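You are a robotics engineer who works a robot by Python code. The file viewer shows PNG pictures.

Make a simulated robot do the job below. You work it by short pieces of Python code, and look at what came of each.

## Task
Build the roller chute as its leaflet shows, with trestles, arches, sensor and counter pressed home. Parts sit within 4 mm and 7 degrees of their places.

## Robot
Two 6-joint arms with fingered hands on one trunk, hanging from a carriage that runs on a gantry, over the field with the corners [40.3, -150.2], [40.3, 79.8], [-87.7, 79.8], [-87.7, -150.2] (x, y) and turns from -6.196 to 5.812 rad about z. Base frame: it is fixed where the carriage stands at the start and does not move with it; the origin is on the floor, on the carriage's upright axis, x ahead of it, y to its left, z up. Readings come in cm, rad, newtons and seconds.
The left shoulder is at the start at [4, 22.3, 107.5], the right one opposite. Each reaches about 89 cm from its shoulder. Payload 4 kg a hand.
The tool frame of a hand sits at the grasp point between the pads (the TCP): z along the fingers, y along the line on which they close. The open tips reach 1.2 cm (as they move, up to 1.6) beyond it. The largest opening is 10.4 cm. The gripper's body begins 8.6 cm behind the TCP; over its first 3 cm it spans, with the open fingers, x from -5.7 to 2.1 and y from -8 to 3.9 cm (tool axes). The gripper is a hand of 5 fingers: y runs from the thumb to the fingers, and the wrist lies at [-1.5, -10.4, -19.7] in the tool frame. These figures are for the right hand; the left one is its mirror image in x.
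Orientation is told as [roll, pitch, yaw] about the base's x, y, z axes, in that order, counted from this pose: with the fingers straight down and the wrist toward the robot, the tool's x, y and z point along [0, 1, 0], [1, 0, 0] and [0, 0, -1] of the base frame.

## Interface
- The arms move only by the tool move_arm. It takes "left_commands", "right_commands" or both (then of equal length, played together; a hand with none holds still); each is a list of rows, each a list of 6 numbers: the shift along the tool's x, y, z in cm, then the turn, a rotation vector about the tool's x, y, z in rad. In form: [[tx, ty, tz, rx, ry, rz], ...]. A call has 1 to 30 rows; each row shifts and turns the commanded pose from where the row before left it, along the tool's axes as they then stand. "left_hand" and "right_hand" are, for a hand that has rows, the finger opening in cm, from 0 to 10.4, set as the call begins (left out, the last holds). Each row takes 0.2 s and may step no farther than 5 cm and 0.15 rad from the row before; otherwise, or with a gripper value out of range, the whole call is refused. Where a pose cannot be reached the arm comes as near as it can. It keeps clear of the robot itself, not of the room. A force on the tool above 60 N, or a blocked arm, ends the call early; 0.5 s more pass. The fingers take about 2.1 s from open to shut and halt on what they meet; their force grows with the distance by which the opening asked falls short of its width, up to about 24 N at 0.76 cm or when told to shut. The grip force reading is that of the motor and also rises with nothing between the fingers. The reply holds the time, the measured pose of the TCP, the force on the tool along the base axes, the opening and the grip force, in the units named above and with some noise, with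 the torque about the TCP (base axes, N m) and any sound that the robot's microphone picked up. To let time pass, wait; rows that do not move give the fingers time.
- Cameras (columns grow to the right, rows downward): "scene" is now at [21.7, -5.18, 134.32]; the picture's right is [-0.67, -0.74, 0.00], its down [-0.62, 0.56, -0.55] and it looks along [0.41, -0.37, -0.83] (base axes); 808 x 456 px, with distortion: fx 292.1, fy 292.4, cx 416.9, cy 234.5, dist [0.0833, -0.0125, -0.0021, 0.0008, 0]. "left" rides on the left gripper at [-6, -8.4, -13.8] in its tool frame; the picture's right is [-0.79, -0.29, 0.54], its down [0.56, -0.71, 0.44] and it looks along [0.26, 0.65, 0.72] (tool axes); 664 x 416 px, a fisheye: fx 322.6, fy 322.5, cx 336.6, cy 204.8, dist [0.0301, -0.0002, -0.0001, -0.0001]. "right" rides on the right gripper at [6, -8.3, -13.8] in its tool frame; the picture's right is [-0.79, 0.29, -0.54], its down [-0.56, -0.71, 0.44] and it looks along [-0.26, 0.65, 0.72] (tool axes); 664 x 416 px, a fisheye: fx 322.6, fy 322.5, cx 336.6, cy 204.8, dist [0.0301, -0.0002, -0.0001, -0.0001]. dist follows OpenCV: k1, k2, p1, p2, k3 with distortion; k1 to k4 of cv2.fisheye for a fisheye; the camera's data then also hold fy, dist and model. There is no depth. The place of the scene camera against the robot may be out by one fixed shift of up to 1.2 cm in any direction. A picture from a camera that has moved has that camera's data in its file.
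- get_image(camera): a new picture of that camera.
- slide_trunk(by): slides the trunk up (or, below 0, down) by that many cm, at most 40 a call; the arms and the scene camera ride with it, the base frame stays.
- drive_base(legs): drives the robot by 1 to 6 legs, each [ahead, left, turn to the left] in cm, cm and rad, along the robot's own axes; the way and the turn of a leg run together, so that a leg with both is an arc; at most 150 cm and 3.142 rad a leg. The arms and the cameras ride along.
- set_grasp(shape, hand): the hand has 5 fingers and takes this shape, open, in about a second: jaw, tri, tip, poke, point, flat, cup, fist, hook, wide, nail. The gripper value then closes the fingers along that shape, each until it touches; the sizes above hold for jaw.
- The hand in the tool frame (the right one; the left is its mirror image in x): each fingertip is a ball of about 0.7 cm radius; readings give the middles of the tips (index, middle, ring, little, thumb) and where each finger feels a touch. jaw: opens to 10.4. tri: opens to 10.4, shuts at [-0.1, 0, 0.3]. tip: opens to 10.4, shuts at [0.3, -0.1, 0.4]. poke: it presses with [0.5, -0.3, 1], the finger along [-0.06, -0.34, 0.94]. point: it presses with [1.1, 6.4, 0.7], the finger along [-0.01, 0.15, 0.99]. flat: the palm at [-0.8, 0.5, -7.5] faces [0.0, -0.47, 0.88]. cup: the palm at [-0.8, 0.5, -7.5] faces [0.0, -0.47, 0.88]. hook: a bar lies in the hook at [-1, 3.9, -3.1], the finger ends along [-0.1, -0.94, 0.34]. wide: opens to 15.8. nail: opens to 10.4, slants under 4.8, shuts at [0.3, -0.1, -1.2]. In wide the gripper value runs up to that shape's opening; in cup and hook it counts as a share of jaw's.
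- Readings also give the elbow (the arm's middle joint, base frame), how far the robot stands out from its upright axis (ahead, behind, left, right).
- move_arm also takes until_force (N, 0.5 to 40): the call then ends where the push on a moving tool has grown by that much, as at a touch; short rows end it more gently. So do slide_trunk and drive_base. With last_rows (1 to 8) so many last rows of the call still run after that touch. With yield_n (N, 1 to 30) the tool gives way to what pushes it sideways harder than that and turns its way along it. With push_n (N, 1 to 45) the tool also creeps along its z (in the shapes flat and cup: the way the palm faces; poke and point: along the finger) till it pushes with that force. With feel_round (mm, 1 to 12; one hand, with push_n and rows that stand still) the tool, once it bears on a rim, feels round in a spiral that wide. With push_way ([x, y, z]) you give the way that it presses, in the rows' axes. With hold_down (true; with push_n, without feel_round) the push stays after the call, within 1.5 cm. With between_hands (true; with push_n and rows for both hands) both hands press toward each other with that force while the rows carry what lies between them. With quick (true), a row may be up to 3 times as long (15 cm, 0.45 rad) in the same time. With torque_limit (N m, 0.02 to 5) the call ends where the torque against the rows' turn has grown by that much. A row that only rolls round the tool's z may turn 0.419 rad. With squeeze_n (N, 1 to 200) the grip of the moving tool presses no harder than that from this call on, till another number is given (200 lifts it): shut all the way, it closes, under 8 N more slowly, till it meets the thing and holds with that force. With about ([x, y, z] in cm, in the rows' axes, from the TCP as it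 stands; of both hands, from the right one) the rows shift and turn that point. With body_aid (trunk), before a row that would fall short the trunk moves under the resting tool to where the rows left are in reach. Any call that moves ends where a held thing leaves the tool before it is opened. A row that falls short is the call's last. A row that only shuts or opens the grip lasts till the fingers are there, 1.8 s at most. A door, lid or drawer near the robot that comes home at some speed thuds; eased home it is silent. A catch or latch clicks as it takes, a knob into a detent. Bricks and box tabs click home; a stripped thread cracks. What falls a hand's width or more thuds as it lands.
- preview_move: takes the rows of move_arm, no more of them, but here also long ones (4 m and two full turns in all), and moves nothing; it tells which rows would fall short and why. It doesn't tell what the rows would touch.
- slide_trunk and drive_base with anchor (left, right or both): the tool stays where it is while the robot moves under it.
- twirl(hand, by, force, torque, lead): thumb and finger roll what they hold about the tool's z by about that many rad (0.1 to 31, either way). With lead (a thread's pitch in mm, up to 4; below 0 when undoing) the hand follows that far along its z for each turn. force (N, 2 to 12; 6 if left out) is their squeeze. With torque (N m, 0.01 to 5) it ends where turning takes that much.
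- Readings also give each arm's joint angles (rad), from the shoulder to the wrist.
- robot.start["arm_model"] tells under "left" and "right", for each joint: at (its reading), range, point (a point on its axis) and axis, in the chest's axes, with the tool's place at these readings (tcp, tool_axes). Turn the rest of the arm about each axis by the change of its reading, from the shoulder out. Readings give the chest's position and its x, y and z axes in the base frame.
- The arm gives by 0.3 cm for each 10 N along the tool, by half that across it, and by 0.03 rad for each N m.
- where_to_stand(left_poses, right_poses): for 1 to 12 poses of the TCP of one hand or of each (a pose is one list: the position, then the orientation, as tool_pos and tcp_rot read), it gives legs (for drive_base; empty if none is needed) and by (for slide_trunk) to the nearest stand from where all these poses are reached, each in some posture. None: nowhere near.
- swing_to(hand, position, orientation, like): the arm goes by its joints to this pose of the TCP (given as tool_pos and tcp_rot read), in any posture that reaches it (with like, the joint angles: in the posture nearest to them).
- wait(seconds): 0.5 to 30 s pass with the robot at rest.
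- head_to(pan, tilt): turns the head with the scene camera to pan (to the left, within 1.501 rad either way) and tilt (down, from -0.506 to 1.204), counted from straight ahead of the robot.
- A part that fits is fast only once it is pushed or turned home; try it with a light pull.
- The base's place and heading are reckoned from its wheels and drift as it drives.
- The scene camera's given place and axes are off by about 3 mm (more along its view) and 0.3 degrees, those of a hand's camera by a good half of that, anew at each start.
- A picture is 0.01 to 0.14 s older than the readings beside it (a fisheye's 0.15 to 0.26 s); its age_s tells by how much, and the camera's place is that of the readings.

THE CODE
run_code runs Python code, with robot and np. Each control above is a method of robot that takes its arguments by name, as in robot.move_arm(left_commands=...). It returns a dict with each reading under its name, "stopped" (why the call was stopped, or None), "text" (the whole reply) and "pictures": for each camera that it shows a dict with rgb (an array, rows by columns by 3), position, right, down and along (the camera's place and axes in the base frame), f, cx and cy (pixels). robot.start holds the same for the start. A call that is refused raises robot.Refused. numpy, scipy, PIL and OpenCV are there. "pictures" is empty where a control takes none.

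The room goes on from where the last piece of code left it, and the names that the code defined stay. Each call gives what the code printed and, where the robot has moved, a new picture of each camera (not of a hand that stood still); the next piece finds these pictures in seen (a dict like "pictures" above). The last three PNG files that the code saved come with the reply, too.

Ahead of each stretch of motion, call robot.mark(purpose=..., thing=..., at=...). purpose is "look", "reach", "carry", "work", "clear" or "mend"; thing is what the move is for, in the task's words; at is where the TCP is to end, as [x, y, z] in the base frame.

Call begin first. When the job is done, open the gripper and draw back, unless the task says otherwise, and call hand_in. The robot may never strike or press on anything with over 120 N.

Request:
begin()

```text
The code runs in /workdir/runs/start0.
t: 0.0
left_tool_pos: [59.33, 42.47, 99.23]
left_tcp_rot: [0.0, -0.001, 0.0]
left_contact_force: [0.0, -1.3, 0.1]
left_torque: [-0.01, 0.0, 0.02]
left_width: 10.34
left_finger_force: 0.1
left_shape: jaw
left_fingertips: [[-1.11, 5.79, 0.29], [1.02, 5.92, 0.42], [3.1, 5.89, 0.03], [5.45, 5.52, -1.79], [-0.05, -5.86, 0.22]]
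left_joint angles: [0.984, 0.463, 0.0, 1.665, 0.48, -1.993, 0.045]
left_elbow: [31.3, 37.46, 92.52]
right_tool_pos: [27.59, -35.5, 112.14]
right_tcp_rot: [0.0, 0.001, 0.0]
right_contact_force: [0.7, -0.1, 0.8]
right_torque: [0.01, 0.04, 0.03]
right_width: 10.38
right_finger_force: 0.1
right_shape: jaw
right_fingertips: [[1.13, 5.85, 0.38], [-0.95, 5.88, 0.32], [-3.14, 5.87, -0.03], [-5.47, 5.48, -1.81], [-0.02, -5.86, 0.22]]
right_joint angles: [0.927, 1.728, 0.0, 2.143, -1.286, 1.723, -2.569]
right_elbow: [1.55, -56.37, 113.19]
trunk travel left (down, up): [-40.8, 39.2]
robot x, y, heading: [-0.07, 0.0, -0.001]
stands out: [66.8, 9.4, 48.7, 63.6]
chest position: [0.05, 0.02, 107.35]
chest axes: [[1.0, 0.0, 0.0], [0.0, 1.0, 0.0], [0.0, 0.0, 1.0]]
head pan, tilt: [-0.738, 0.988]
at 0 s; pictures: scene, right, left
```

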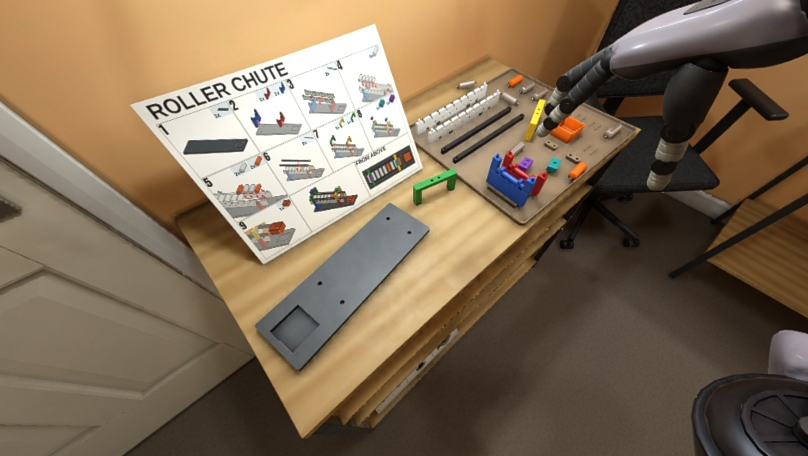

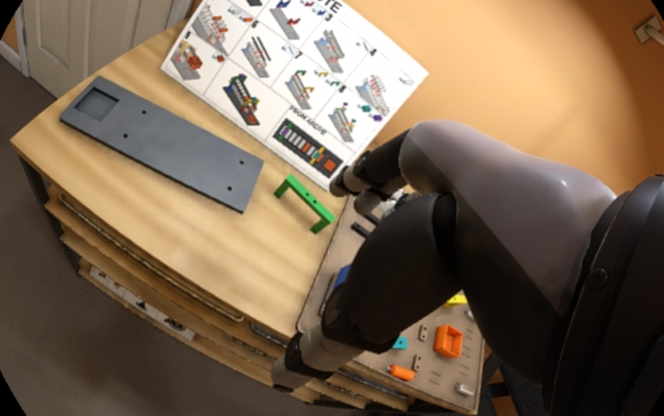

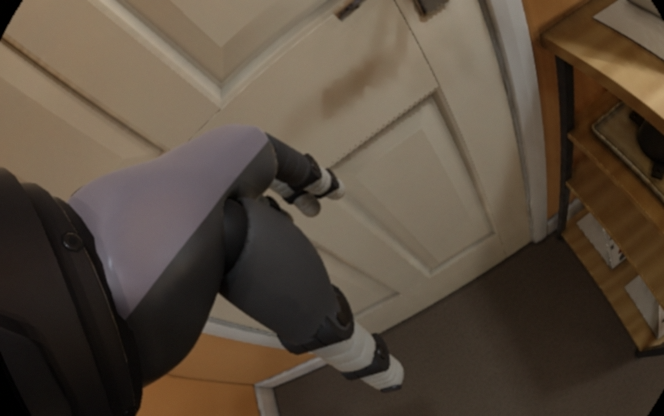

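```python
import numpy as np, cv2
from PIL import Image
print(robot.start.keys())
for k,v in robot.start['pictures'].items():
    print(k,{a:(b if a!='rgb' else b.shape) for a,b in v.items()})
im=robot.start['pictures']['scene']['rgb']
def crop(im,x0,y0,x1,y1,s,name):
    c=im[y0:y1,x0:x1]
    c=cv2.resize(c,None,fx=s,fy=s,interpolation=cv2.INTER_CUBIC)
    Image.fromarray(c).save(name)
crop(im,120,10,440,280,4,'a.png')
crop(im,400,40,660,240,5,'b.png')
print(robot.start['arm_model'])
print([m for m in dir(robot) if not m.startswith('_')])
```

```text
dict_keys(['stopped', 'text', 't', 'left_tool_pos', 'left_tcp_rot', 'left_contact_force', 'left_torque', 'left_width', 'left_finger_force', 'left_shape', 'left_fingertips', 'left_joint angles', 'left_elbow', 'right_tool_pos', 'right_tcp_rot', 'right_contact_force', 'right_torque', 'right_width', 'right_finger_force', 'right_shape', 'right_fingertips', 'right_joint angles', 'right_elbow', 'trunk travel left (down, up)', 'robot x, y, heading', 'stands out', 'chest position', 'chest axes', 'head pan, tilt', 'pictures', 'arm_model'])
scene {'position': array([ 21.7 ,  -5.18, 134.32]), 'right': array([-0.6727, -0.74  ,  0.    ]), 'down': array([-0.6177,  0.5615, -0.5506]), 'along': array([ 0.4074, -0.3703, -0.8348]), 'f': 292.1, 'cx': 416.9, 'cy': 234.5, 'fy': 292.4, 'dist': array([ 0.0833, -0.0125, -0.0021,  0.0008,  0.    ]), 'model': 'radial', 'age_s': 0.027, 'rgb': (456, 808, 3)}
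right {'position': array([ 19.36, -29.5 , 125.86]), 'right': array([ 0.2886, -0.7884,  0.5431]), 'down': array([-0.7057, -0.5586, -0.4359]), 'along': array([ 0.647 , -0.2575, -0.7177]), 'f': 322.6, 'cx': 336.6, 'cy': 204.8, 'fy': 322.5, 'dist': array([ 0.0301, -0.0002, -0.0001, -0.0001]), 'model': 'fisheye', 'age_s': 0.159, 'rgb': (416, 664, 3)}
left {'position': array([ 51.01,  36.34, 113.  ]), 'right': array([-0.2886, -0.7894, -0.5418]), 'down': array([-0.706 ,  0.5577, -0.4364]), 'along': array([ 0.6467,  0.2566, -0.7183]), 'f': 322.6, 'cx': 336.6, 'cy': 204.8, 'fy': 322.5, 'dist': array([ 0.0301, -0.0002, -0.0001, -0.0001]), 'model': 'fisheye', 'age_s': 0.2, 'rgb': (416, 664, 3)}
{'left': {'at': [0.98402, 0.46304, 0.0, 1.66504, 0.48014, -1.99282, 0.04608], 'range': [[-1.15192, 2.96706], [-0.40143, 2.56563], [0.0, 0.0], [0.03491, 2.51327], [-2.86234, 2.86234], [-2.00713, 2.00713], [-3.00197, 3.00197]], 'point': [[4.0, 15.24, 0.0], [4.0, 22.3, 0.0], [11.69, 26.91, -5.11], [31.32, 37.67, -14.52], [38.47, 38.6, -7.13], [48.81, 43.97, 11.44], [52.12, 43.97, 7.05]], 'axis': [[0.0, -1.0, 0.0], [0.5537, 0.0, 0.8327], [0.0, 0.0, 0.0], [0.3719, -0.8947, -0.2473], [-0.4811, 0.042, -0.8756], [-0.0367, -0.9989, -0.0277], [-0.6019, 0.0, 0.7986]], 'slides': [False, False, False, False, False, False, False], 'tcp': [59.26, 42.47, -8.28], 'tool_axes': [[0.0, 1.0, 0.0], [1.0, 0.0, 0.0001], [0.0001, 0.0, -1.0]]}, 'right': {'at': [0.92677, 1.72823, 0.0, 2.14309, -1.28718, 1.72281, -2.56965], 'range': [[-1.15192, 2.96706], [-0.40143, 2.56563], [0.0, 0.0], [0.03491, 2.51327], [-2.86234, 2.86234], [-2.00713, 2.00713], [-3.00197, 3.00197]], 'point': [[4.0, -15.23, 0.0], [4.0, -22.3, 0.0], [2.71, -32.5, 0.97], [1.5, -56.29, 5.66], [7.83, -53.51, 13.35], [17.15, -37.02, 24.36], [20.46, -37.02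, 19.97]], 'axis': [[0.0, -1.0, 0.0], [-0.6004, 0.0, -0.7997], [0.0, 0.0, 0.0], [-0.7898, 0.1567, 0.593], [0.5726, 0.5349, 0.6213], [-0.4321, 0.8409, -0.3258], [0.602, -0.0001, -0.7985]], 'slides': [False, False, False, False, False, False, False], 'tcp': [27.6, -35.52, 4.64], 'tool_axes': [[0.0002, 1.0, 0.0001], [1.0, -0.0002, 0.0002], [0.0002, 0.0001, -1.0]]}}
['Refused', 'start']
at 0 s; pictures: a.png, b.png
```

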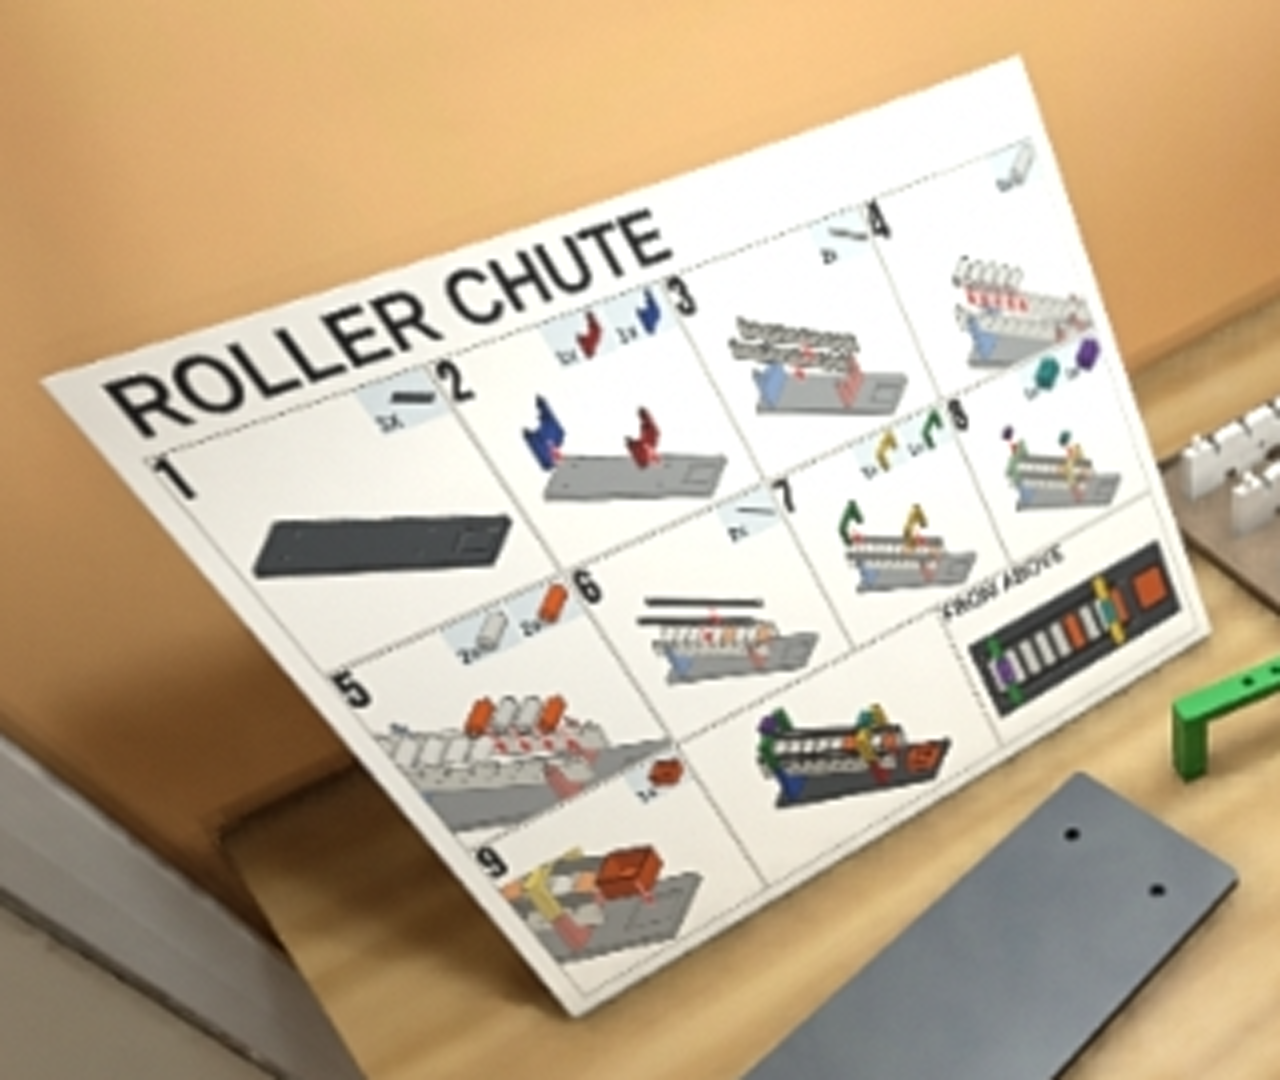

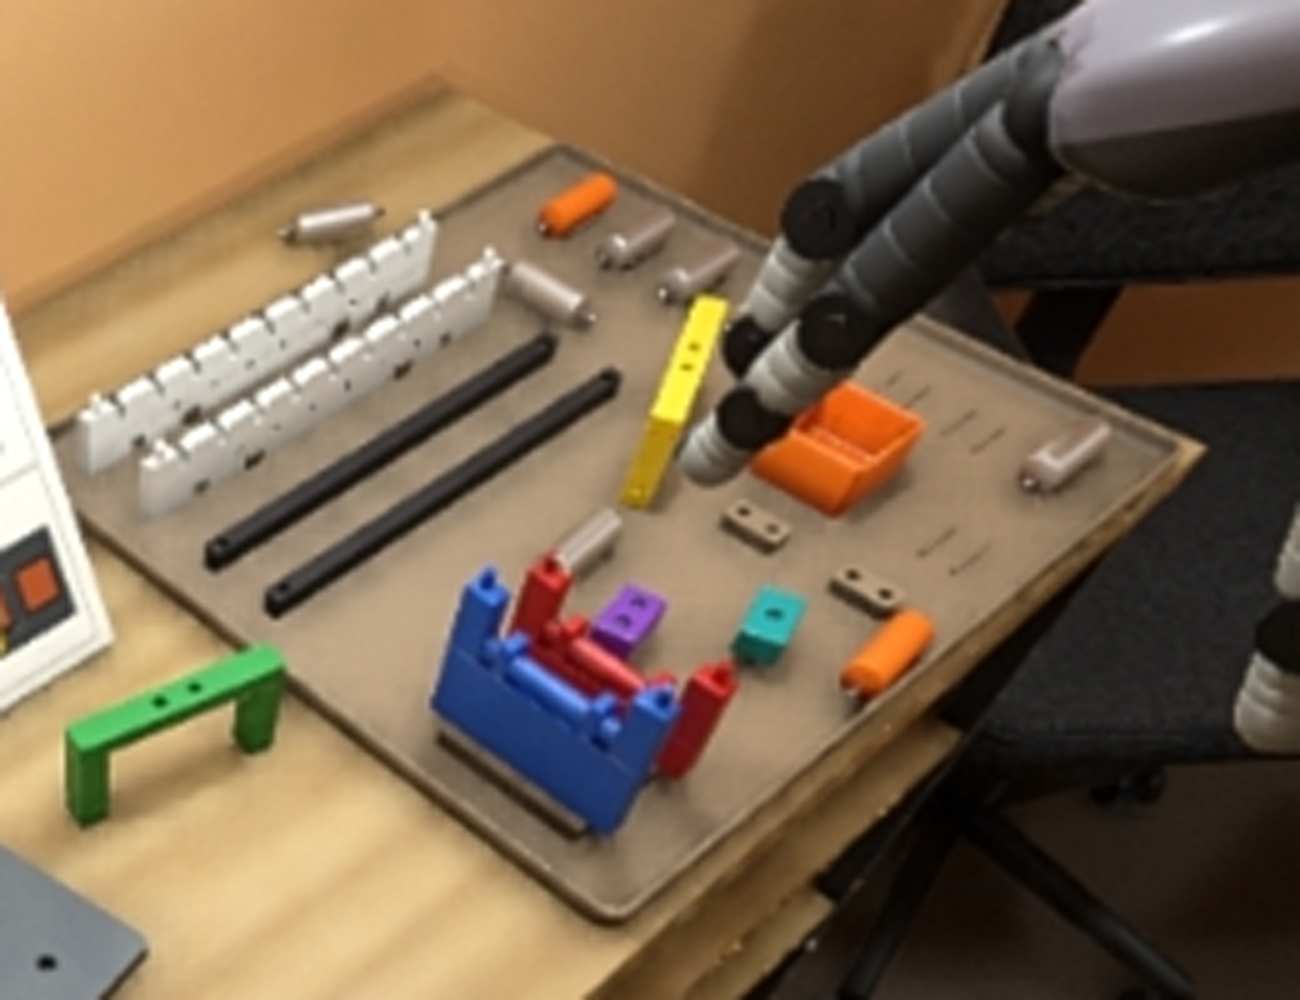

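```python
import pickle, os
from scipy.spatial.transform import Rotation as Rot
from scipy.optimize import least_squares
np.set_printoptions(precision=3,suppress=True,linewidth=150)
def camR(c):
    M=np.array([c['right'],c['down'],c['along']]).T
    U,S,Vt=np.linalg.svd(M); return U@Vt
def proj(c,P):
    P=np.atleast_2d(np.array(P,float)); q=(P-c['position'])@camR(c)
    d=c['dist']
    if c['model']=='fisheye':
        r=np.hypot(q[:,0],q[:,1]); th=np.arctan2(r,q[:,2])
        td=th*(1+d[0]*th**2+d[1]*th**4+d[2]*th**6+d[3]*th**8)
        s=td/np.maximum(r,1e-9); x=q[:,0]*s;y=q[:,1]*s
    else:
        a=q[:,0]/q[:,2];b=q[:,1]/q[:,2];r2=a*a+b*b
        k=1+d[0]*r2+d[1]*r2**2+d[4]*r2**3
        x=a*k+2*d[2]*a*b+d[3]*(r2+2*a*a); y=b*k+d[2]*(r2+2*b*b)+2*d[3]*a*b
    return np.c_[c['f']*x+c['cx'],c['fy']*y+c['cy']]
def ray(c,uv):
    uv=np.atleast_2d(np.array(uv,float)); d=c['dist']
    x=(uv[:,0]-c['cx'])/c['f'];y=(uv[:,1]-c['cy'])/c['fy']
    if c['model']=='fisheye':
        td=np.hypot(x,y);th=td.copy()
        for i in range(20): th=td/(1+d[0]*th**2+d[1]*th**4+d[2]*th**6+d[3]*th**8)
        s=np.sin(th)/np.maximum(td,1e-9); v=np.c_[x*s,y*s,np.cos(th)]
    else:
        a=x.copy();b=y.copy()
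        for i in range(50):
            r2=a*a+b*b;k=1+d[0]*r2+d[1]*r2**2+d[4]*r2**3
            a=(x-2*d[2]*a*b-d[3]*(r2+2*a*a))/k; b=(y-d[2]*(r2+2*b*b)-2*d[3]*a*b)/k
        v=np.c_[a,b,np.ones_like(a)]; v/=np.linalg.norm(v,axis=1)[:,None]
    return v@camR(c).T
def onz(c,uv,z):
    v=ray(c,uv); t=(z-c['position'][2])/v[:,2]
    return np.squeeze(c['position']+v*t[:,None])
def tri(*obs):
    A=np.zeros((3,3));b=np.zeros(3)
    for c,uv in obs:
        v=ray(c,uv)[0];M=np.eye(3)-np.outer(v,v);A+=M;b+=M@c['position']
    P=np.linalg.solve(A,b)
    err=[np.linalg.norm(proj(c,P)[0]-uv) for c,uv in obs]
    return P,np.round(err,1)
S0=robot.start['pictures']['scene'];R0=robot.start['pictures']['right']
for n,a,b in [('h1',(388,218.5),(241.5,163)),('h2',(409.5,232.5),(229.5,188.5)),('h3',(319.5,283.5),(144.5,112)),('h4',(342,301.5),(126,136.5)),('tab',(303,438),(11,142)),('tray',(523,224),(299,330))]:
    print(n,tri((S0,a),(R0,b)))
crop(R0['rgb'],150,0,440,200,4,'a.png')
```

```text
h1 (array([ 54.604, -26.485,  81.749]), array([1. , 1.3]))
h2 (array([ 48.446, -27.407,  82.218]), array([0.6, 0.8]))
h3 (array([52.042, -7.036, 80.756]), array([0.6, 0.7]))
h4 (array([46.018, -8.18 , 80.697]), array([0.7, 0.8]))
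tab (array([33.348,  8.113, 77.763]), array([0.6, 0.5]))
tray (array([ 33.789, -46.995,  82.432]), array([0.7, 1. ]))
at 0 s; pictures: a.png
```

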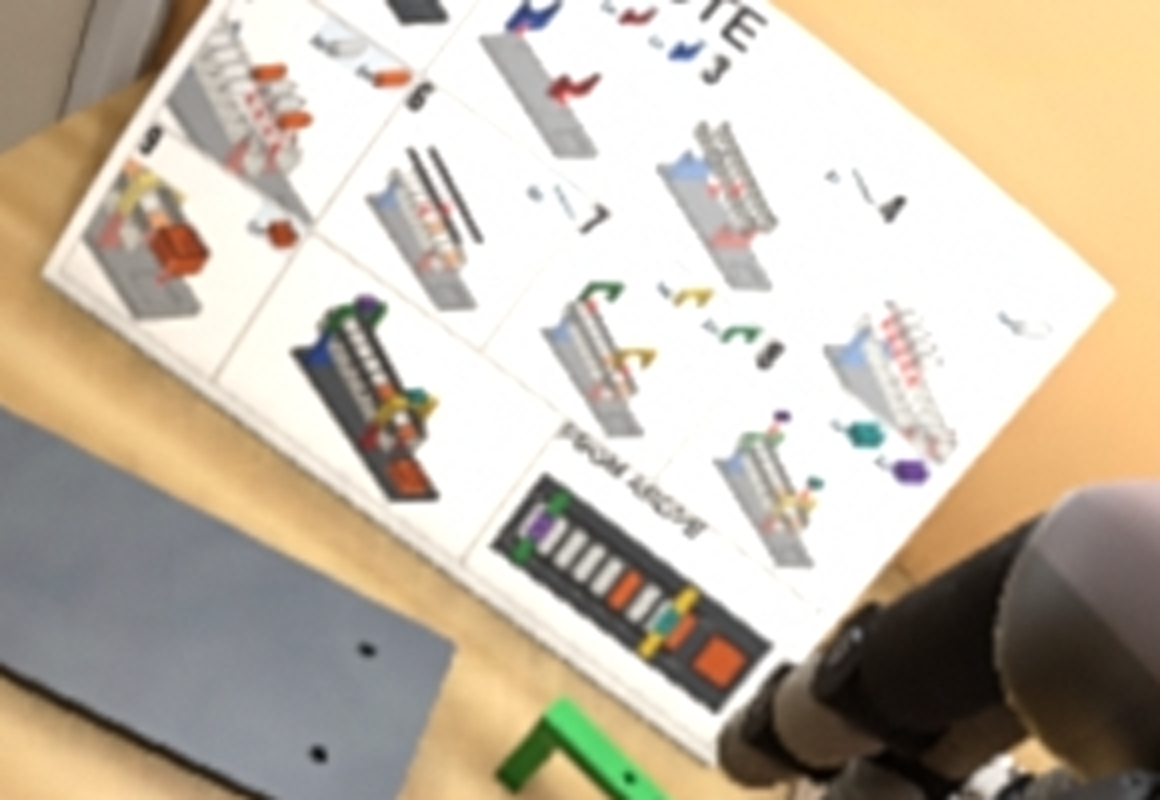

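```python
def snap(cam,n=4):
    ims=[];c=None
    for i in range(n):
        r=robot.get_image(camera=cam); c=r['pictures'][cam]; ims.append(c['rgb'].astype(np.float32))
    c=dict(c); c['rgb']=np.clip(np.mean(ims,0)+.5,0,255).astype(np.uint8); c['std']=float(np.std(ims,0).mean())
    return c
S0=snap('scene',6); R0=snap('right',6)
print(S0['std'],R0['std'],S0['position'],R0['position'])
def warp(c,O,U,V,w,h,res,interp=cv2.INTER_LANCZOS4):
    O,U,V=[np.array(a,float) for a in (O,U,V)]
    u,v=np.meshgrid(np.arange(int(w*res))/res,np.arange(int(h*res))/res)
    P=O+u[...,None]*U+v[...,None]*V
    m=proj(c,P.reshape(-1,3)).reshape(*u.shape,2).astype(np.float32)
    return cv2.remap(c['rgb'],m[...,0],m[...,1],interp)
def save(im,name): Image.fromarray(im).save(name)
def top(c,z,x0,x1,y0,y1,res,name=None,grid=5):
    # picture: up = +x, left = +y
    im=warp(c,[x1,y1,z],[0,-1,0],[-1,0,0],y1-y0,x1-x0,res).copy()
    if grid:
        for x in np.arange(np.ceil(x0/grid)*grid,x1,grid):
            r=int(round((x1-x)*res)); cv2.line(im,(0,r),(12,r),(0,255,255),1); cv2.putText(im,'%g'%x,(14,r+4),0,0.4,(0,255,255),1)
            for y in np.arange(np.ceil(y0/grid)*grid,y1,grid):
                q=int(round((y1-y)*res)); cv2.drawMarker(im,(q,r),(0,255,255),cv2.MARKER_CROSS,5,1)
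        for y in np.arange(np.ceil(y0/grid)*grid,y1,grid):
            q=int(round((y1-y)*res)); cv2.putText(im,'%g'%y,(q-10,12),0,0.4,(0,255,255),1)
    if name: save(im,name)
    return im
top(S0,80,25,85,-100,15,13,'a.png')
for n,a,b in [('BL',(263.5,264),(161,68)),('TR',(375,23.5),(428.5,73))]:
    print(n,tri((S0,a),(R0,b)))
```

```text
0.6608083248138428 4.2618327140808105 [ 21.7   -5.18 134.32] [ 19.36 -29.5  125.86]
BL (array([63.762, -1.075, 79.925]), array([1.1, 1.1]))
TR (array([ 75.589, -43.246, 107.318]), array([4.2, 3.4]))
at 0 s; pictures: a.png
```

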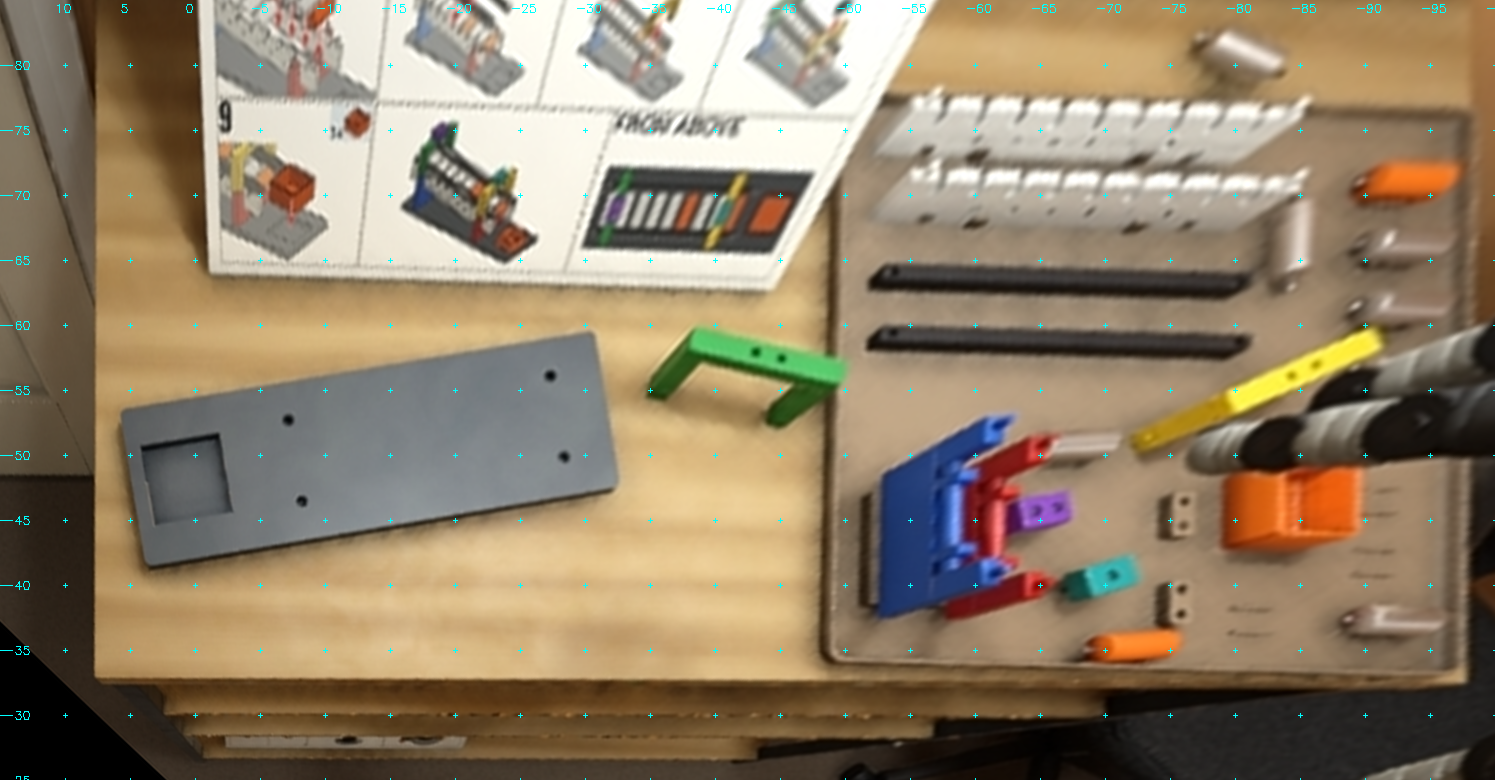

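```python
BL=onz(S0,(263.7,264.2),80);BR=onz(S0,(422.3,168.5),80)
U=(BR-BL)/np.linalg.norm(BR-BL)
def f(p):
    V=np.cross([0,0,1],U)*np.cos(p[0])+np.array([0,0,1])*np.sin(p[0])
    return np.r_[proj(S0,BL+V*p[1])[0]-(130.3,105),proj(S0,BR+V*p[1])[0]-(375,23.5)]
s=least_squares(f,[1.1,30]);print(s.x,s.fun,BL,BR,np.linalg.norm(BR-BL))
V=np.cross([0,0,1],U)*np.cos(s.x[0])+np.array([0,0,1])*np.sin(s.x[0])
LF=dict(O=BL+V*s.x[1],U=U,V=-V,w=np.linalg.norm(BR-BL),h=s.x[1])
print(LF)
save(warp(S0,LF['O'],LF['U'],LF['V'],LF['w'],LF['h'],35),'a.png')
```

```text
[ 1.063 30.941] [-0.594  0.502 -0.19   0.071] [63.903 -1.135 80.   ] [ 62.463 -44.128  80.   ] 43.017004833935594
{'O': array([ 78.947,  -1.639, 107.033]), 'U': array([-0.033, -0.999,  0.   ]), 'V': array([-0.486,  0.016, -0.874]), 'w': np.float64(43.017004833935594), 'h': np.float64(30.940710856455304)}
at 0 s; pictures: a.png
```

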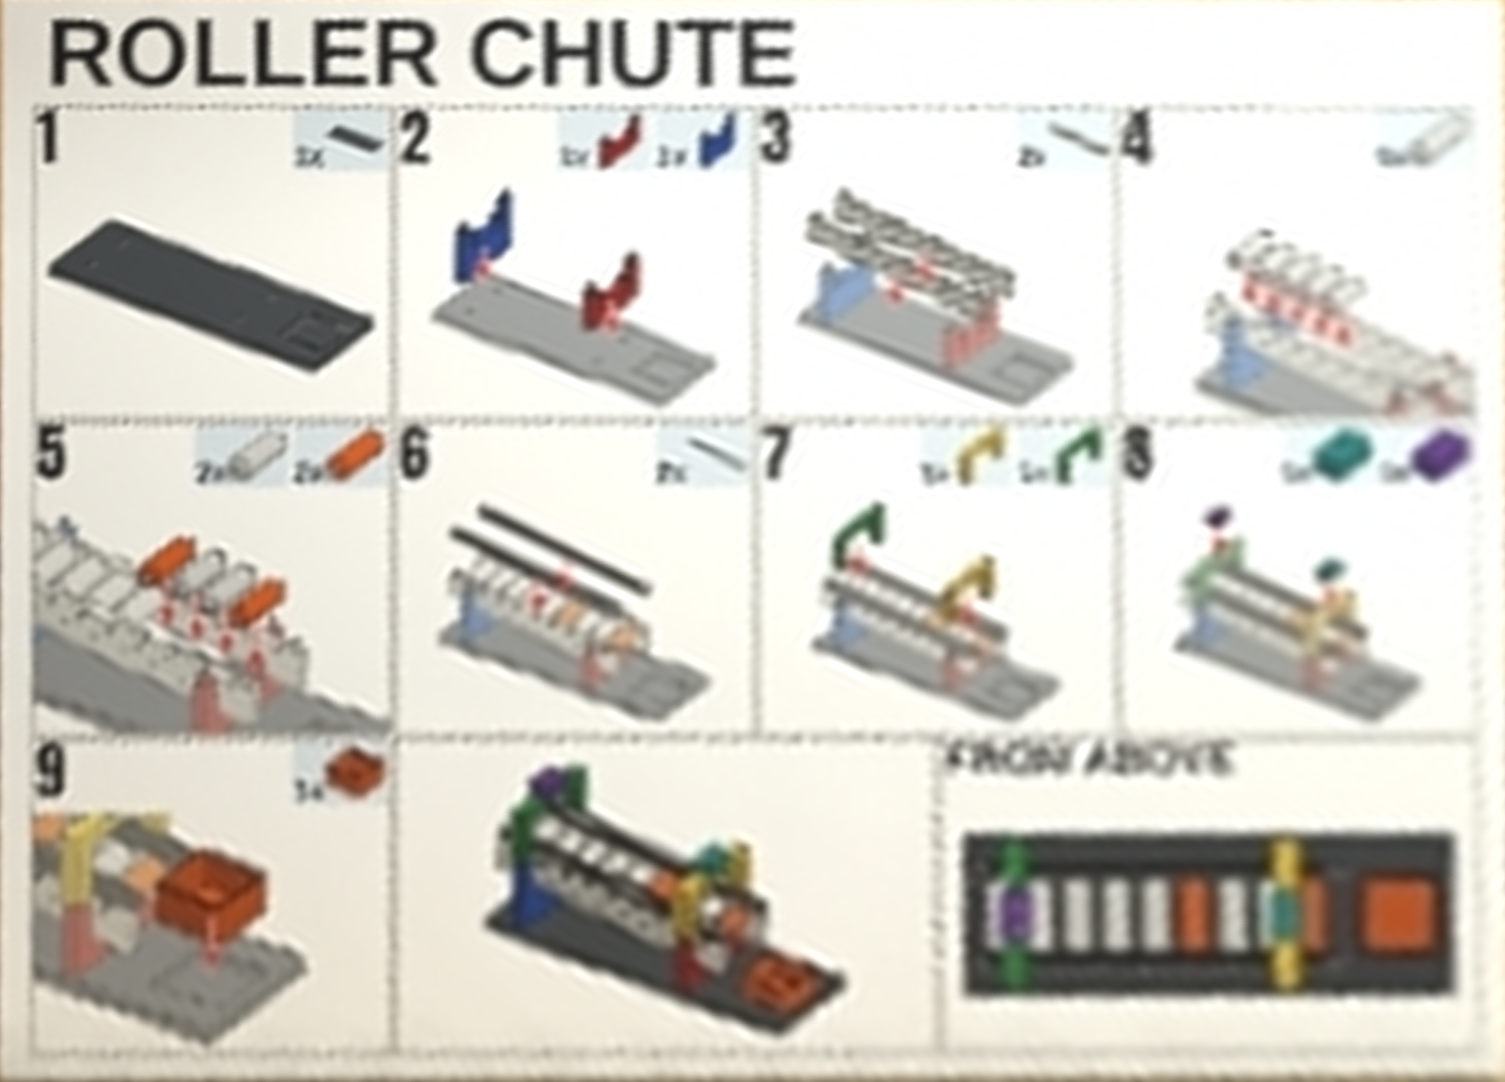

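```python
AM=robot.start['arm_model']
R00=np.array([[0,1,0],[1,0,0],[0,0,-1]],float).T
def Rrpy(rpy): return Rot.from_euler('xyz',rpy).as_matrix()@R00
def rpyR(R): return Rot.from_matrix(R@R00.T).as_euler('xyz')
def rodr(a,t):
    K=np.array([[0,-a[2],a[1]],[a[2],0,-a[0]],[-a[1],a[0],0]]);return np.eye(3)+np.sin(t)*K+(1-np.cos(t))*K@K
JI=[0,1,3,4,5,6]
ARM={}
for h in ('left','right'):
    m=AM[h];T=np.array(m['tool_axes']).T;u,_,v=np.linalg.svd(T)
    ARM[h]=dict(at=np.array(m['at'])[JI],rng=np.array(m['range'])[JI],pt=np.array(m['point'])[JI],ax=np.array([np.array(m['axis'][i])/np.linalg.norm(m['axis'][i]) for i in JI]),tcp=np.array(m['tcp']),T=u@v)
def fk(h,q):
    A=ARM[h];R=np.eye(3);t=np.zeros(3);pts=[];axs=[]
    for i in range(6):
        pts.append(R@A['pt'][i]+t);axs.append(R@A['ax'][i])
        Ri=rodr(A['ax'][i],q[i]-A['at'][i]);t=t+R@(A['pt'][i]-Ri@A['pt'][i]);R=R@Ri
    return R@A['tcp']+t,R@A['T'],np.array(pts),np.array(axs)
def ik(h,p,R,q0,it=60):
    q=np.array(q0,float);A=ARM[h]
    for k in range(it):
        P,Q,pts,axs=fk(h,q)
        e=np.r_[p-P,30*Rot.from_matrix(R@Q.T).as_rotvec()]
        if np.linalg.norm(e)<0.01:break
        J=np.r_[np.cross(axs,P-pts).T,30*axs.T]
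        dq=J.T@np.linalg.solve(J@J.T+0.5*np.eye(6),e);m=np.abs(dq).max()
        if m>.3:dq*=.3/m
        q=np.clip(q+dq,A['rng'][:,0],A['rng'][:,1])
    return q,np.linalg.norm(e)
def margin(h,q): return np.min(np.minimum(q-ARM[h]['rng'][:,0],ARM[h]['rng'][:,1]-q))
def allik(h,p,R,n=25):
    rs=np.random.RandomState(0);out=[]
    for i in range(n):
        q,e=ik(h,p,R,rs.uniform(*ARM[h]['rng'].T))
        if e<0.05 and not any(np.abs(q-o).max()<.05 for o in out):out.append(q)
    return out
print(ARM['right']['at'])
for ch in ([12,-30,107],[12,-30,120]):
  print('chest',ch)
  for p,yw in [((27.6+12,-35.5-30,112+ch[2]-107.35),0),((44,-53,87),1.57),((53,-28,88),1.73),((49,-8,86),1.73),((80,-80,81),0),((37,-92,81),0),((70,-66,83),0),((50,-18,88),.16)]:
    print(p,yw)
    for q in allik('right',np.array(p)-ch,Rrpy([0,0,yw])):
        print('    ',q,round(margin('right',q),2),fk('right',q)[2][2]+ch)
```

```text
[ 0.927  1.728  2.143 -1.287  1.723 -2.57 ]
chest [12, -30, 107]
(39.6, -65.5, 111.65) 0
     [ 0.923  1.734  2.143 -1.284  1.717 -2.571] 0.29 [ 13.373 -86.26  112.779]
(44, -53, 87) 1.57
     [-0.408  2.049  2.221 -0.64   0.676  1.708] 0.29 [ 25.058 -82.851 120.349]
     [ 0.357  0.787  2.128 -1.508  1.865  2.374] 0.14 [ 27.321 -76.67   85.285]
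(53, -28, 88) 1.73
(49, -8, 86) 1.73
(80, -80, 81) 0
     [ 0.931  0.456  1.048  0.444 -1.383 -0.226] 0.62 [ 42.597 -67.458  90.986]
     [ 0.959  0.642  0.797 -2.499  1.253  2.686] 0.32 [ 40.304 -72.902  93.641]
(37, -92, 81) 0
(70, -66, 83) 0
     [ 0.579  0.316  1.847  0.321 -1.767  0.086] 0.24 [ 36.444 -62.989  81.282]
     [-0.786  2.512  1.613 -0.86   0.108 -2.91 ] 0.05 [ 37.813 -72.568 124.522]
     [-0.77   2.454  1.879  0.486 -0.212  1.984] 0.11 [ 36.685 -74.132 124.003]
(50, -18, 88) 0.16
chest [12, -30, 120]
(39.6, -65.5, 124.65) 0
     [ 0.923  1.734  2.143 -1.284  1.717 -2.571] 0.29 [ 13.373 -86.26  125.779]
(44, -53, 87) 1.57
     [-0.893  2.16   2.193 -0.294  0.286  1.147] 0.26 [ 32.792 -80.915 129.634]
     [-0.03   0.662  2.445  1.381 -1.755 -0.736] 0.07 [ 18.203 -73.465  92.782]
     [ 0.02   0.735  2.036 -1.735  1.669  2.041] 0.34 [ 19.529 -75.373  94.529]
(53, -28, 88) 1.73
(49, -8, 86) 1.73
(80, -80, 81) 0
     [ 0.846  0.412  0.799  0.465 -1.065 -0.325] 0.76 [ 41.605 -66.085 101.346]
     [ 0.887  0.575  0.504 -2.422  0.929  2.505] 0.44 [ 40.291 -71.024 104.095]
(37, -92, 81) 0
(70, -66, 83) 0
     [ 0.373  0.273  1.706  0.265 -1.428  0.036] 0.58 [ 30.9   -61.567  90.239]
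(50, -18, 88) 0.16
at 0 s; pictures: none, as the robot has not moved
```

```python
import time
t0=time.time()
def reachmap(dz,q0s,xs=range(20,80,10),ys=range(20,-80,-10),yaws=np.radians(range(-90,136,15))):
    for x in xs[::-1]:
        row=''
        for y in ys:
            ok=[]
            for yw in yaws:
                g=False
                for q0 in q0s:
                    q,e=ik('right',np.array([x,y,dz]),Rrpy([0,0,yw]),q0(yw),30)
                    if e<.05 and margin('right',q)>.1 and q[4]<0: g=True
                ok.append(g)
            row+=''.join('#' if o else ('|' if abs(w)<1e-6 else '.') for o,w in zip(ok,yaws))+' '
        print('%3d'%x,row)
    print('    '+''.join('%-17d'%y for y in ys))
for dz in (-35,-45):
    print(dz);reachmap(dz,[lambda yw:[.4,.4,1.6,.3+yw*.5,-1.3,0]],ys=range(0,-80,-10))
print(time.time()-t0)
```

```text
-35
 70 ......|...#..... ......|####..... .##########..... .##########..... .########....... ..#####......... ......|......... ......|......... 
 60 ......|......... ......|..####... .....#######.... ############.... #############... ###########..... ########........ ..###.|......... 
 50 ......|......... ......|...#..... ......|####..... .###########.... .###########.... ############.... ###########..... ########........ 
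 40 ......|......... ......|......... ......|####..... .############... ..####|...###... .###..|...###... ##....|..###.... ##....|###...... 
 30 ......|......... ......|......... ......|......... ......|.....###. ......|.......#. ......|.......#. ......|......#.. ......|...##.... 
 20 ......|......... ......|......... ......|......... ......|......... ......|......... ......|......... ......|......... ......|......### 
    0                -10              -20              -30              -40              -50              -60              -70              
-45
 70 ......|......... ......####...... ..########...... ..#######....... ..######........ ......|......... ......|......... ......|......... 
 60 ......|.....#... ......|.######.. ...###########.. #############... ############.... ##########...... .######......... ......|......... 
 50 ......|......... ......|...###... ......#######... #############... #############... #############... ##########...... #######......... 
 40 ......|......... ......|....#.... ......|#####.... #############... ##############.. #############... #############... #########....... 
 30 ......|......... ......|......... ......|..####... ...###########.. #######...#####. ####..|....####. #.....|...####.. #.....|####..... 
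 20 ......|......... ......|......... ......|......... ......|......##. ####..|........# #.....|........# ......|......### ......|...####.. 
    0                -10              -20              -30              -40              -50              -60              -70              
5.770184516906738
at 0 s; pictures: none, as the robot has not moved
```

```python
def vfk(h,q):
    A=ARM[h];n=len(q);R=np.tile(np.eye(3),(n,1,1));t=np.zeros((n,3));pts=[];axs=[]
    for i in range(6):
        a=A['ax'][i];pts.append(R@A['pt'][i]+t);axs.append(R@a)
        K=np.array([[0,-a[2],a[1]],[a[2],0,-a[0]],[-a[1],a[0],0]]);th=(q[:,i]-A['at'][i])[:,None,None]
        Ri=np.eye(3)+np.sin(th)*K+(1-np.cos(th))*(K@K)
        t=t+np.einsum('nij,nj->ni',R,A['pt'][i]-Ri@A['pt'][i]);R=R@Ri
    return R@A['tcp']+t,R@A['T'],np.stack(pts,1),np.stack(axs,1)
def vik(h,p,R,q0,it=25):
    q=np.array(q0,float);A=ARM[h]
    for k in range(it):
        P,Q,pts,axs=vfk(h,q)
        e=np.c_[p-P,30*Rot.from_matrix(R@Q.transpose(0,2,1)).as_rotvec()]
        J=np.concatenate([np.cross(axs,P[:,None]-pts),30*axs],2).transpose(0,2,1)
        dq=np.einsum('nji,nj->ni',J,np.linalg.solve(J@J.transpose(0,2,1)+0.5*np.eye(6),e[...,None])[...,0])
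        m=np.abs(dq).max(1,keepdims=True);dq*=np.minimum(1,.4/np.maximum(m,1e-9))
        q=np.clip(q+dq,A['rng'][:,0],A['rng'][:,1])
    mg=np.minimum(q-A['rng'][:,0],A['rng'][:,1]-q).min(1)
    return q,np.linalg.norm(e,axis=1),mg
poses=[(44,-53,87,90),(44,-58,85,90),(68,-66,83,0),(73,-66,83,0),(58,-66,81,0),(80,-80,81,-20),(70,-92,81,0),(61,-92,81,0),(66,-84,81,90),(50,-68,81,0),(35,-72,81,0),(37,-92,81,0),(52,-73,85,90),(54,-40,85,-10),(44,-62,82,90),(40,-68,82,90),(46,-81,82,0),
 (53,-28,88,99),(53,-28,97,99),(49,-8,86,99),(49,-8,95,99),(53,-17,88,9),(47,-17,88,9),(47,-17,95,9),(48,1,84,99)]
poses=np.array(poses,float)
t0=time.time();res=[]
zs=np.array([108,118,128,138])
for th in np.radians([20,35,50,65,80]):
  Rb=rodr([0,0,1],th)
  stands=[(bx,by) for bx in (-12,-4,4,12,20) for by in (-55,-45,-35,-25,-15)]
  P=np.array([ (p[:3]-[bx,by,z])@Rb for bx,by in stands for z in zs for p in poses])
  yw=np.tile(np.radians(poses[:,3])-th,len(stands)*len(zs))
  R=Rot.from_euler('z',yw[:,None]).as_matrix()@R00
  az=np.arctan2(P[:,1]+22,P[:,0]-4)
  q0=np.c_[.4+0*yw,.4-np.clip(az,-1.5,0)*.4,1.6+0*yw,.3+(yw-az)*.5,-1.3+0*yw,0*yw]
  q,e,mg=vik('right',P,R,q0)
  sc=np.where(e<.1,mg,-e/10).reshape(len(stands),len(zs),len(poses))
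  for s_,a in zip(stands,sc):
      b=a.max(0);res.append(((b>.08).sum(),b.min(),np.degrees(th),s_,b))
res.sort(key=lambda r:(-r[0],-r[1]))
for r in res[:8]:print(r[:4],np.round(r[4],2))
print(time.time()-t0)
```

```text
(np.int64(23), np.float64(-5.073558316807193), np.float64(50.0), (-12, -55)) [ 0.66  0.69  1.04  1.07  0.91  0.82  0.81  0.63  0.29  0.64  0.25 -5.07  0.64  0.53  0.64  0.33  0.12  0.65  0.53  0.36  0.36  0.26  0.2   0.17
 -0.58]
(np.int64(22), np.float64(-1.992501049491164), np.float64(35.0), (-12, -35)) [ 0.84  0.82  1.04  0.93  1.06 -1.14 -1.27  0.74 -1.99  0.7   0.12  0.12  0.66  0.59  0.86  0.63  0.37  0.55  0.37  0.32  0.32  0.23  0.13  0.09
  0.19]
(np.int64(20), np.float64(-1.2210353468014274), np.float64(35.0), (-4, -45)) [ 0.53  0.59  0.97  0.99  0.9   0.9   0.94  0.78  0.23  0.63  0.18 -1.21  0.76  0.28  0.67  0.39  0.18  0.43  0.32  0.09  0.09  0.01 -0.74 -1.22
 -0.05]
(np.int64(19), np.float64(-2.0980790039026105), np.float64(35.0), (-12, -25)) [ 0.68  0.74  1.1   0.78  0.94 -2.1  -1.84 -0.84 -1.86  0.6  -1.7  -0.68  0.27  0.83  0.85  0.71  0.51  0.54  0.41  0.47  0.42  0.38  0.29  0.27
  0.32]
(np.int64(19), np.float64(-3.7752712332846072), np.float64(50.0), (-12, -45)) [ 0.39  0.32  0.96  1.05  0.67  0.38  0.52 -0.52 -0.56  0.36 -0.12 -3.78  0.44  0.69  0.39 -0.06 -0.57  0.68  0.53  0.48  0.47  0.37  0.27  0.25
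  0.36]
(np.int64(19), np.float64(-6.196625555306602), np.float64(35.0), (-4, -35)) [ 0.49  0.42  1.12  1.16  0.73  0.8   0.64  0.45 -0.84  0.41 -0.3  -6.2   0.74  0.52  0.48  0.25 -1.74  0.5   0.32  0.22  0.19  0.1  -0.18 -0.63
  0.09]
(np.int64(18), np.float64(-1.1983191866588772), np.float64(35.0), (-12, -45)) [ 0.79  0.86  1.02  0.86  0.95 -0.46  0.32 -0.24 -1.2   0.86  0.35 -0.72  0.85  0.39  0.95  0.71  0.46  0.51  0.43  0.19  0.2   0.14  0.05  0.
 -0.47]
(np.int64(18), np.float64(-1.5279713343850054), np.float64(35.0), (-4, -55)) [ 0.59  0.6   0.82  0.86  0.71  0.83  0.98  0.78  0.51  0.68  0.41 -0.06  0.9   0.14  0.68  0.58  0.43  0.28  0.26 -0.02 -0.03 -0.76 -1.   -1.53
 -1.29]
1.0610761642456055
at 0 s; pictures: none, as the robot has not moved
```

```python
t0=time.time();res=[]
zs=np.array([108,114,120,126,132])
for th in np.radians([25,30,35,40,45,50,55]):
  Rb=rodr([0,0,1],th)
  stands=[(bx,by) for bx in (-20,-16,-12,-8,-4) for by in (-56,-52,-48,-44,-40,-36)]
  P=np.array([ (p[:3]-[bx,by,z])@Rb for bx,by in stands for z in zs for p in poses])
  yw=np.tile(np.radians(poses[:,3])-th,len(stands)*len(zs))
  R=Rot.from_euler('z',yw[:,None]).as_matrix()@R00
  az=np.arctan2(P[:,1]+22,P[:,0]-4)
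  best=None
  for var in range(2):
    q0=np.c_[.4+0*yw,.4-np.clip(az,-1.5,0)*(.4+.3*var),1.5+0*yw,.3+(yw-az)*.5+var*.6,-1.2+0*yw,-(yw-az)*.6*var]
    q,e,mg=vik('right',P,R,q0,40)
    sc=np.where((e<.1)&(q[:,4]<0),mg,-e/10-.01).reshape(len(stands),len(zs),len(poses))
    best=sc if best is None else np.maximum(best,sc)
  for s_,a in zip(stands,best):
      b=a.max(0);res.append(((b>.08).sum(),b.min(),np.degrees(th),s_,b,a))
res.sort(key=lambda r:(-r[1]))
for r in res[:6]:print(r[:4],np.round(r[4],2))
print(np.c_[poses,np.round(res[0][5].T,2)])
print(time.time()-t0)
```

```text
(np.int64(16), np.float64(-1.1888003921903063), np.float64(25.0), (-12, -40)) [ 0.53  0.62  0.9   0.8   0.92 -0.9  -0.52  1.07 -1.19  0.88  0.37 -0.61  0.46  0.29  0.7   0.88  0.58  0.4   0.28  0.08  0.08  0.01 -0.78 -1.14
 -0.56]
(np.int64(16), np.float64(-1.2005594808881408), np.float64(29.999999999999996), (-8, -40)) [ 0.55  0.63  1.01  0.99  0.96 -0.18  0.83  0.84 -1.05  0.69 -0.13 -1.07  0.79  0.33  0.75  0.41 -0.28  0.39  0.19  0.14  0.1   0.01 -0.82 -1.2
  0.  ]
(np.int64(18), np.float64(-1.2286054130256865), np.float64(29.999999999999996), (-12, -44)) [ 0.62  0.75  0.96  0.85  0.94 -0.64  0.55  0.99 -1.23  0.82  0.31 -0.9   0.72  0.31  0.82  0.75  0.36  0.43  0.31  0.12  0.12  0.05 -0.45 -0.79
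 -0.64]
(np.int64(17), np.float64(-1.2734626816095784), np.float64(35.0), (-12, -44)) [ 0.63  0.7   0.98  0.91  1.04 -0.53  0.72  0.82 -1.27  0.74  0.08 -0.71  0.8   0.41  0.81  0.45 -0.16  0.49  0.29  0.21  0.21  0.12  0.01 -0.21
 -0.41]
(np.int64(15), np.float64(-1.3129747791170436), np.float64(29.999999999999996), (-16, -48)) [ 0.5   0.59  0.89  0.64  0.89 -1.03 -0.32  1.08 -1.31  0.91  0.54 -0.79  0.51  0.3   0.67  0.85  0.7   0.4   0.4  -0.61 -0.6   0.04 -0.04 -0.37
 -1.26]
(np.int64(15), np.float64(-1.3190214588869784), np.float64(25.0), (-16, -44)) [ 0.44  0.51  0.79  0.21  0.85 -1.23 -0.75  0.93 -1.32  0.88  0.58 -0.02  0.45  0.27  0.57  0.73  0.87  0.36  0.36 -0.55 -0.53  0.02 -0.41 -0.76
 -1.19]
[[ 44.   -53.    87.    90.     0.36   0.43   0.46   0.49   0.53]
 [ 44.   -58.    85.    90.     0.5    0.53   0.6    0.62   0.62]
 [ 68.   -66.    83.     0.     0.56   0.69   0.84   0.9    0.67]
 [ 73.   -66.    83.     0.     0.71   0.8    0.63  -0.05  -0.34]
 [ 58.   -66.    81.     0.     0.51   0.64   0.77   0.92   0.9 ]
 [ 80.   -80.    81.   -20.    -0.9   -0.99  -1.13  -1.31  -1.51]
 [ 70.   -92.    81.     0.    -0.52  -0.59  -0.8   -1.04  -1.27]
 [ 61.   -92.    81.     0.     1.03   1.07   0.93   0.65  -0.36]
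 [ 66.   -84.    81.    90.    -1.19  -1.62  -1.96  -2.32  -2.72]
 [ 50.   -68.    81.     0.    -0.61  -0.06   0.56   0.71   0.88]
 [ 35.   -72.    81.     0.    -2.19  -3.7   -3.61  -0.57   0.37]
 [ 37.   -92.    81.     0.    -4.97  -4.87  -1.36  -1.09  -0.61]
 [ 52.   -73.    85.    90.     0.29   0.37   0.41   0.43   0.46]
 [ 54.   -40.    85.   -10.     0.23   0.26   0.27   0.28   0.29]
 [ 44.   -62.    82.    90.     0.58   0.61   0.68   0.7    0.68]
 [ 40.   -68.    82.    90.    -1.    -0.76  -0.2    0.75   0.88]
 [ 46.   -81.    82.     0.    -2.74  -3.55  -2.7   -0.6    0.58]
 [ 53.   -28.    88.    99.     0.02   0.11   0.22   0.35   0.4 ]
 [ 53.   -28.    97.    99.    -0.34  -0.09   0.06   0.16   0.28]
 [ 49.    -8.    86.    99.     0.07   0.08  -0.06  -0.29  -0.53]
 [ 49.    -8.    95.    99.     0.08   0.07   0.07   0.08  -0.22]
 [ 53.   -17.    88.     9.    -0.56  -0.52  -0.4   -0.2    0.01]
 [ 47.   -17.    88.     9.    -1.53  -1.49  -1.34  -1.09  -0.78]
 [ 47.   -17.    95.     9.    -1.46  -1.53  -1.5   -1.37  -1.14]
 [ 48.     1.    84.    99.    -0.56  -0.65  -0.79  -0.98  -1.23]]
6.066246747970581
at 0 s; pictures: none, as the robot has not moved
```

```python
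res.sort(key=lambda r:(-r[0],-np.sort(r[4])[3]))
for r in res[:6]:print(r[:4],np.round(r[4],2))
print(np.c_[poses,np.round(res[0][5].T,2)])
r=robot.where_to_stand(right_poses=[[53,-28,88,0,0,1.73],[49,-8,86,0,0,1.73],[47,-17,88,0,0,.16],[44,-53,87,0,0,1.57],[44,-58,85,0,0,1.57],[73,-66,83,0,0,0]])
print(r)
```

```text
(np.int64(20), np.float64(-4.249443835090139), np.float64(45.0), (-12, -52)) [ 0.54  0.58  1.11  1.03  0.91  0.6   0.76  0.48 -0.5   0.58  0.1  -4.25  0.47  0.47  0.56 -0.68 -1.22  0.57  0.37  0.3   0.3   0.21  0.11  0.08
 -0.64]
(np.int64(19), np.float64(-3.3778643725635407), np.float64(45.0), (-12, -56)) [ 0.56  0.58  1.04  0.99  0.95  0.68  0.93  0.49  0.22  0.69  0.28 -3.38  0.66  0.4   0.66  0.23 -0.77  0.54  0.42 -0.27 -0.24  0.17  0.1   0.07
 -0.97]
(np.int64(19), np.float64(-3.6236043082788223), np.float64(40.0), (-8, -52)) [ 0.46  0.49  1.02  0.99  0.85  0.85  0.92  0.46  0.33  0.62  0.2  -3.62  0.59  0.3   0.58  0.17 -0.95  0.46  0.32  0.17  0.16  0.08 -0.26 -0.57
 -0.61]
(np.int64(19), np.float64(-3.824734834637135), np.float64(50.0), (-12, -56)) [ 0.51  0.52  1.1   1.02  0.83  0.81  0.63  0.25  0.36  0.52  0.12 -3.82 -0.64  0.5   0.43 -0.98 -1.79  0.61  0.41 -0.02  0.23  0.26  0.17  0.14
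 -0.74]
(np.int64(19), np.float64(-2.0608443119281814), np.float64(35.0), (-16, -40)) [ 0.8   0.9   0.93  0.76  1.13 -1.36 -1.3   0.89 -2.06  0.8  -0.5  -0.88  0.65  0.55  0.94  0.64  0.16  0.52  0.32  0.3   0.3   0.22  0.12  0.09
 -0.39]
(np.int64(19), np.float64(-3.7762415950258754), np.float64(45.0), (-12, -48)) [ 0.53  0.35  1.17  1.05  0.78  0.42  0.8   0.51 -0.74  0.41 -1.96 -3.78  0.3   0.54  0.38 -1.35 -1.46  0.53  0.35  0.35  0.34  0.24  0.14  0.11
 -0.29]
[[ 44.   -53.    87.    90.    -0.62  -0.55  -0.42   0.41   0.54]
 [ 44.   -58.    85.    90.    -1.2   -1.1   -0.52  -0.15   0.58]
 [ 68.   -66.    83.     0.     0.8    0.83   0.88   0.98   1.11]
 [ 73.   -66.    83.     0.     0.64   0.76   0.89   1.03   0.81]
 [ 58.   -66.    81.     0.    -1.25  -1.18  -0.08   0.75   0.91]
 [ 80.   -80.    81.   -20.     0.6    0.39  -0.33  -0.66  -0.96]
 [ 70.   -92.    81.     0.    -1.89  -0.24   0.57   0.76  -0.29]
 [ 61.   -92.    81.     0.    -4.67  -4.83  -1.88  -0.35   0.48]
 [ 66.   -84.    81.    90.    -0.5   -0.75  -1.22  -1.7   -2.13]
 [ 50.   -68.    81.     0.    -2.45  -2.51  -2.53  -0.15   0.58]
 [ 35.   -72.    81.     0.    -2.45  -2.15  -1.93  -1.     0.1 ]
 [ 37.   -92.    81.     0.    -4.25  -4.38  -4.38  -4.86  -4.76]
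 [ 52.   -73.    85.    90.    -2.14  -1.92  -0.62  -0.6    0.47]
 [ 54.   -40.    85.   -10.     0.08   0.21   0.36   0.47   0.47]
 [ 44.   -62.    82.    90.    -1.56  -1.39  -0.59  -0.24   0.56]
 [ 40.   -68.    82.    90.    -2.38  -2.17  -1.48  -0.68  -1.19]
 [ 46.   -81.    82.     0.    -3.49  -4.4   -4.9   -3.2   -1.22]
 [ 53.   -28.    88.    99.     0.09   0.2    0.31   0.43   0.57]
 [ 53.   -28.    97.    99.    -0.16   0.04   0.14   0.25   0.37]
 [ 49.    -8.    86.    99.     0.3    0.3   -0.08  -0.28  -0.48]
 [ 49.    -8.    95.    99.     0.3    0.3    0.3    0.24  -0.21]
 [ 53.   -17.    88.     9.     0.17   0.17   0.18   0.2    0.21]
 [ 47.   -17.    88.     9.     0.05   0.05   0.07   0.09   0.11]
 [ 47.   -17.    95.     9.     0.05   0.05   0.05   0.06   0.08]
 [ 48.     1.    84.    99.    -0.64  -0.71  -0.82  -0.99  -1.2 ]]
{'stopped': None, 'text': 'legs: None\nby: None', 'legs': None, 'by': None, 'pictures': {}}
at 0 s; pictures: scene
```

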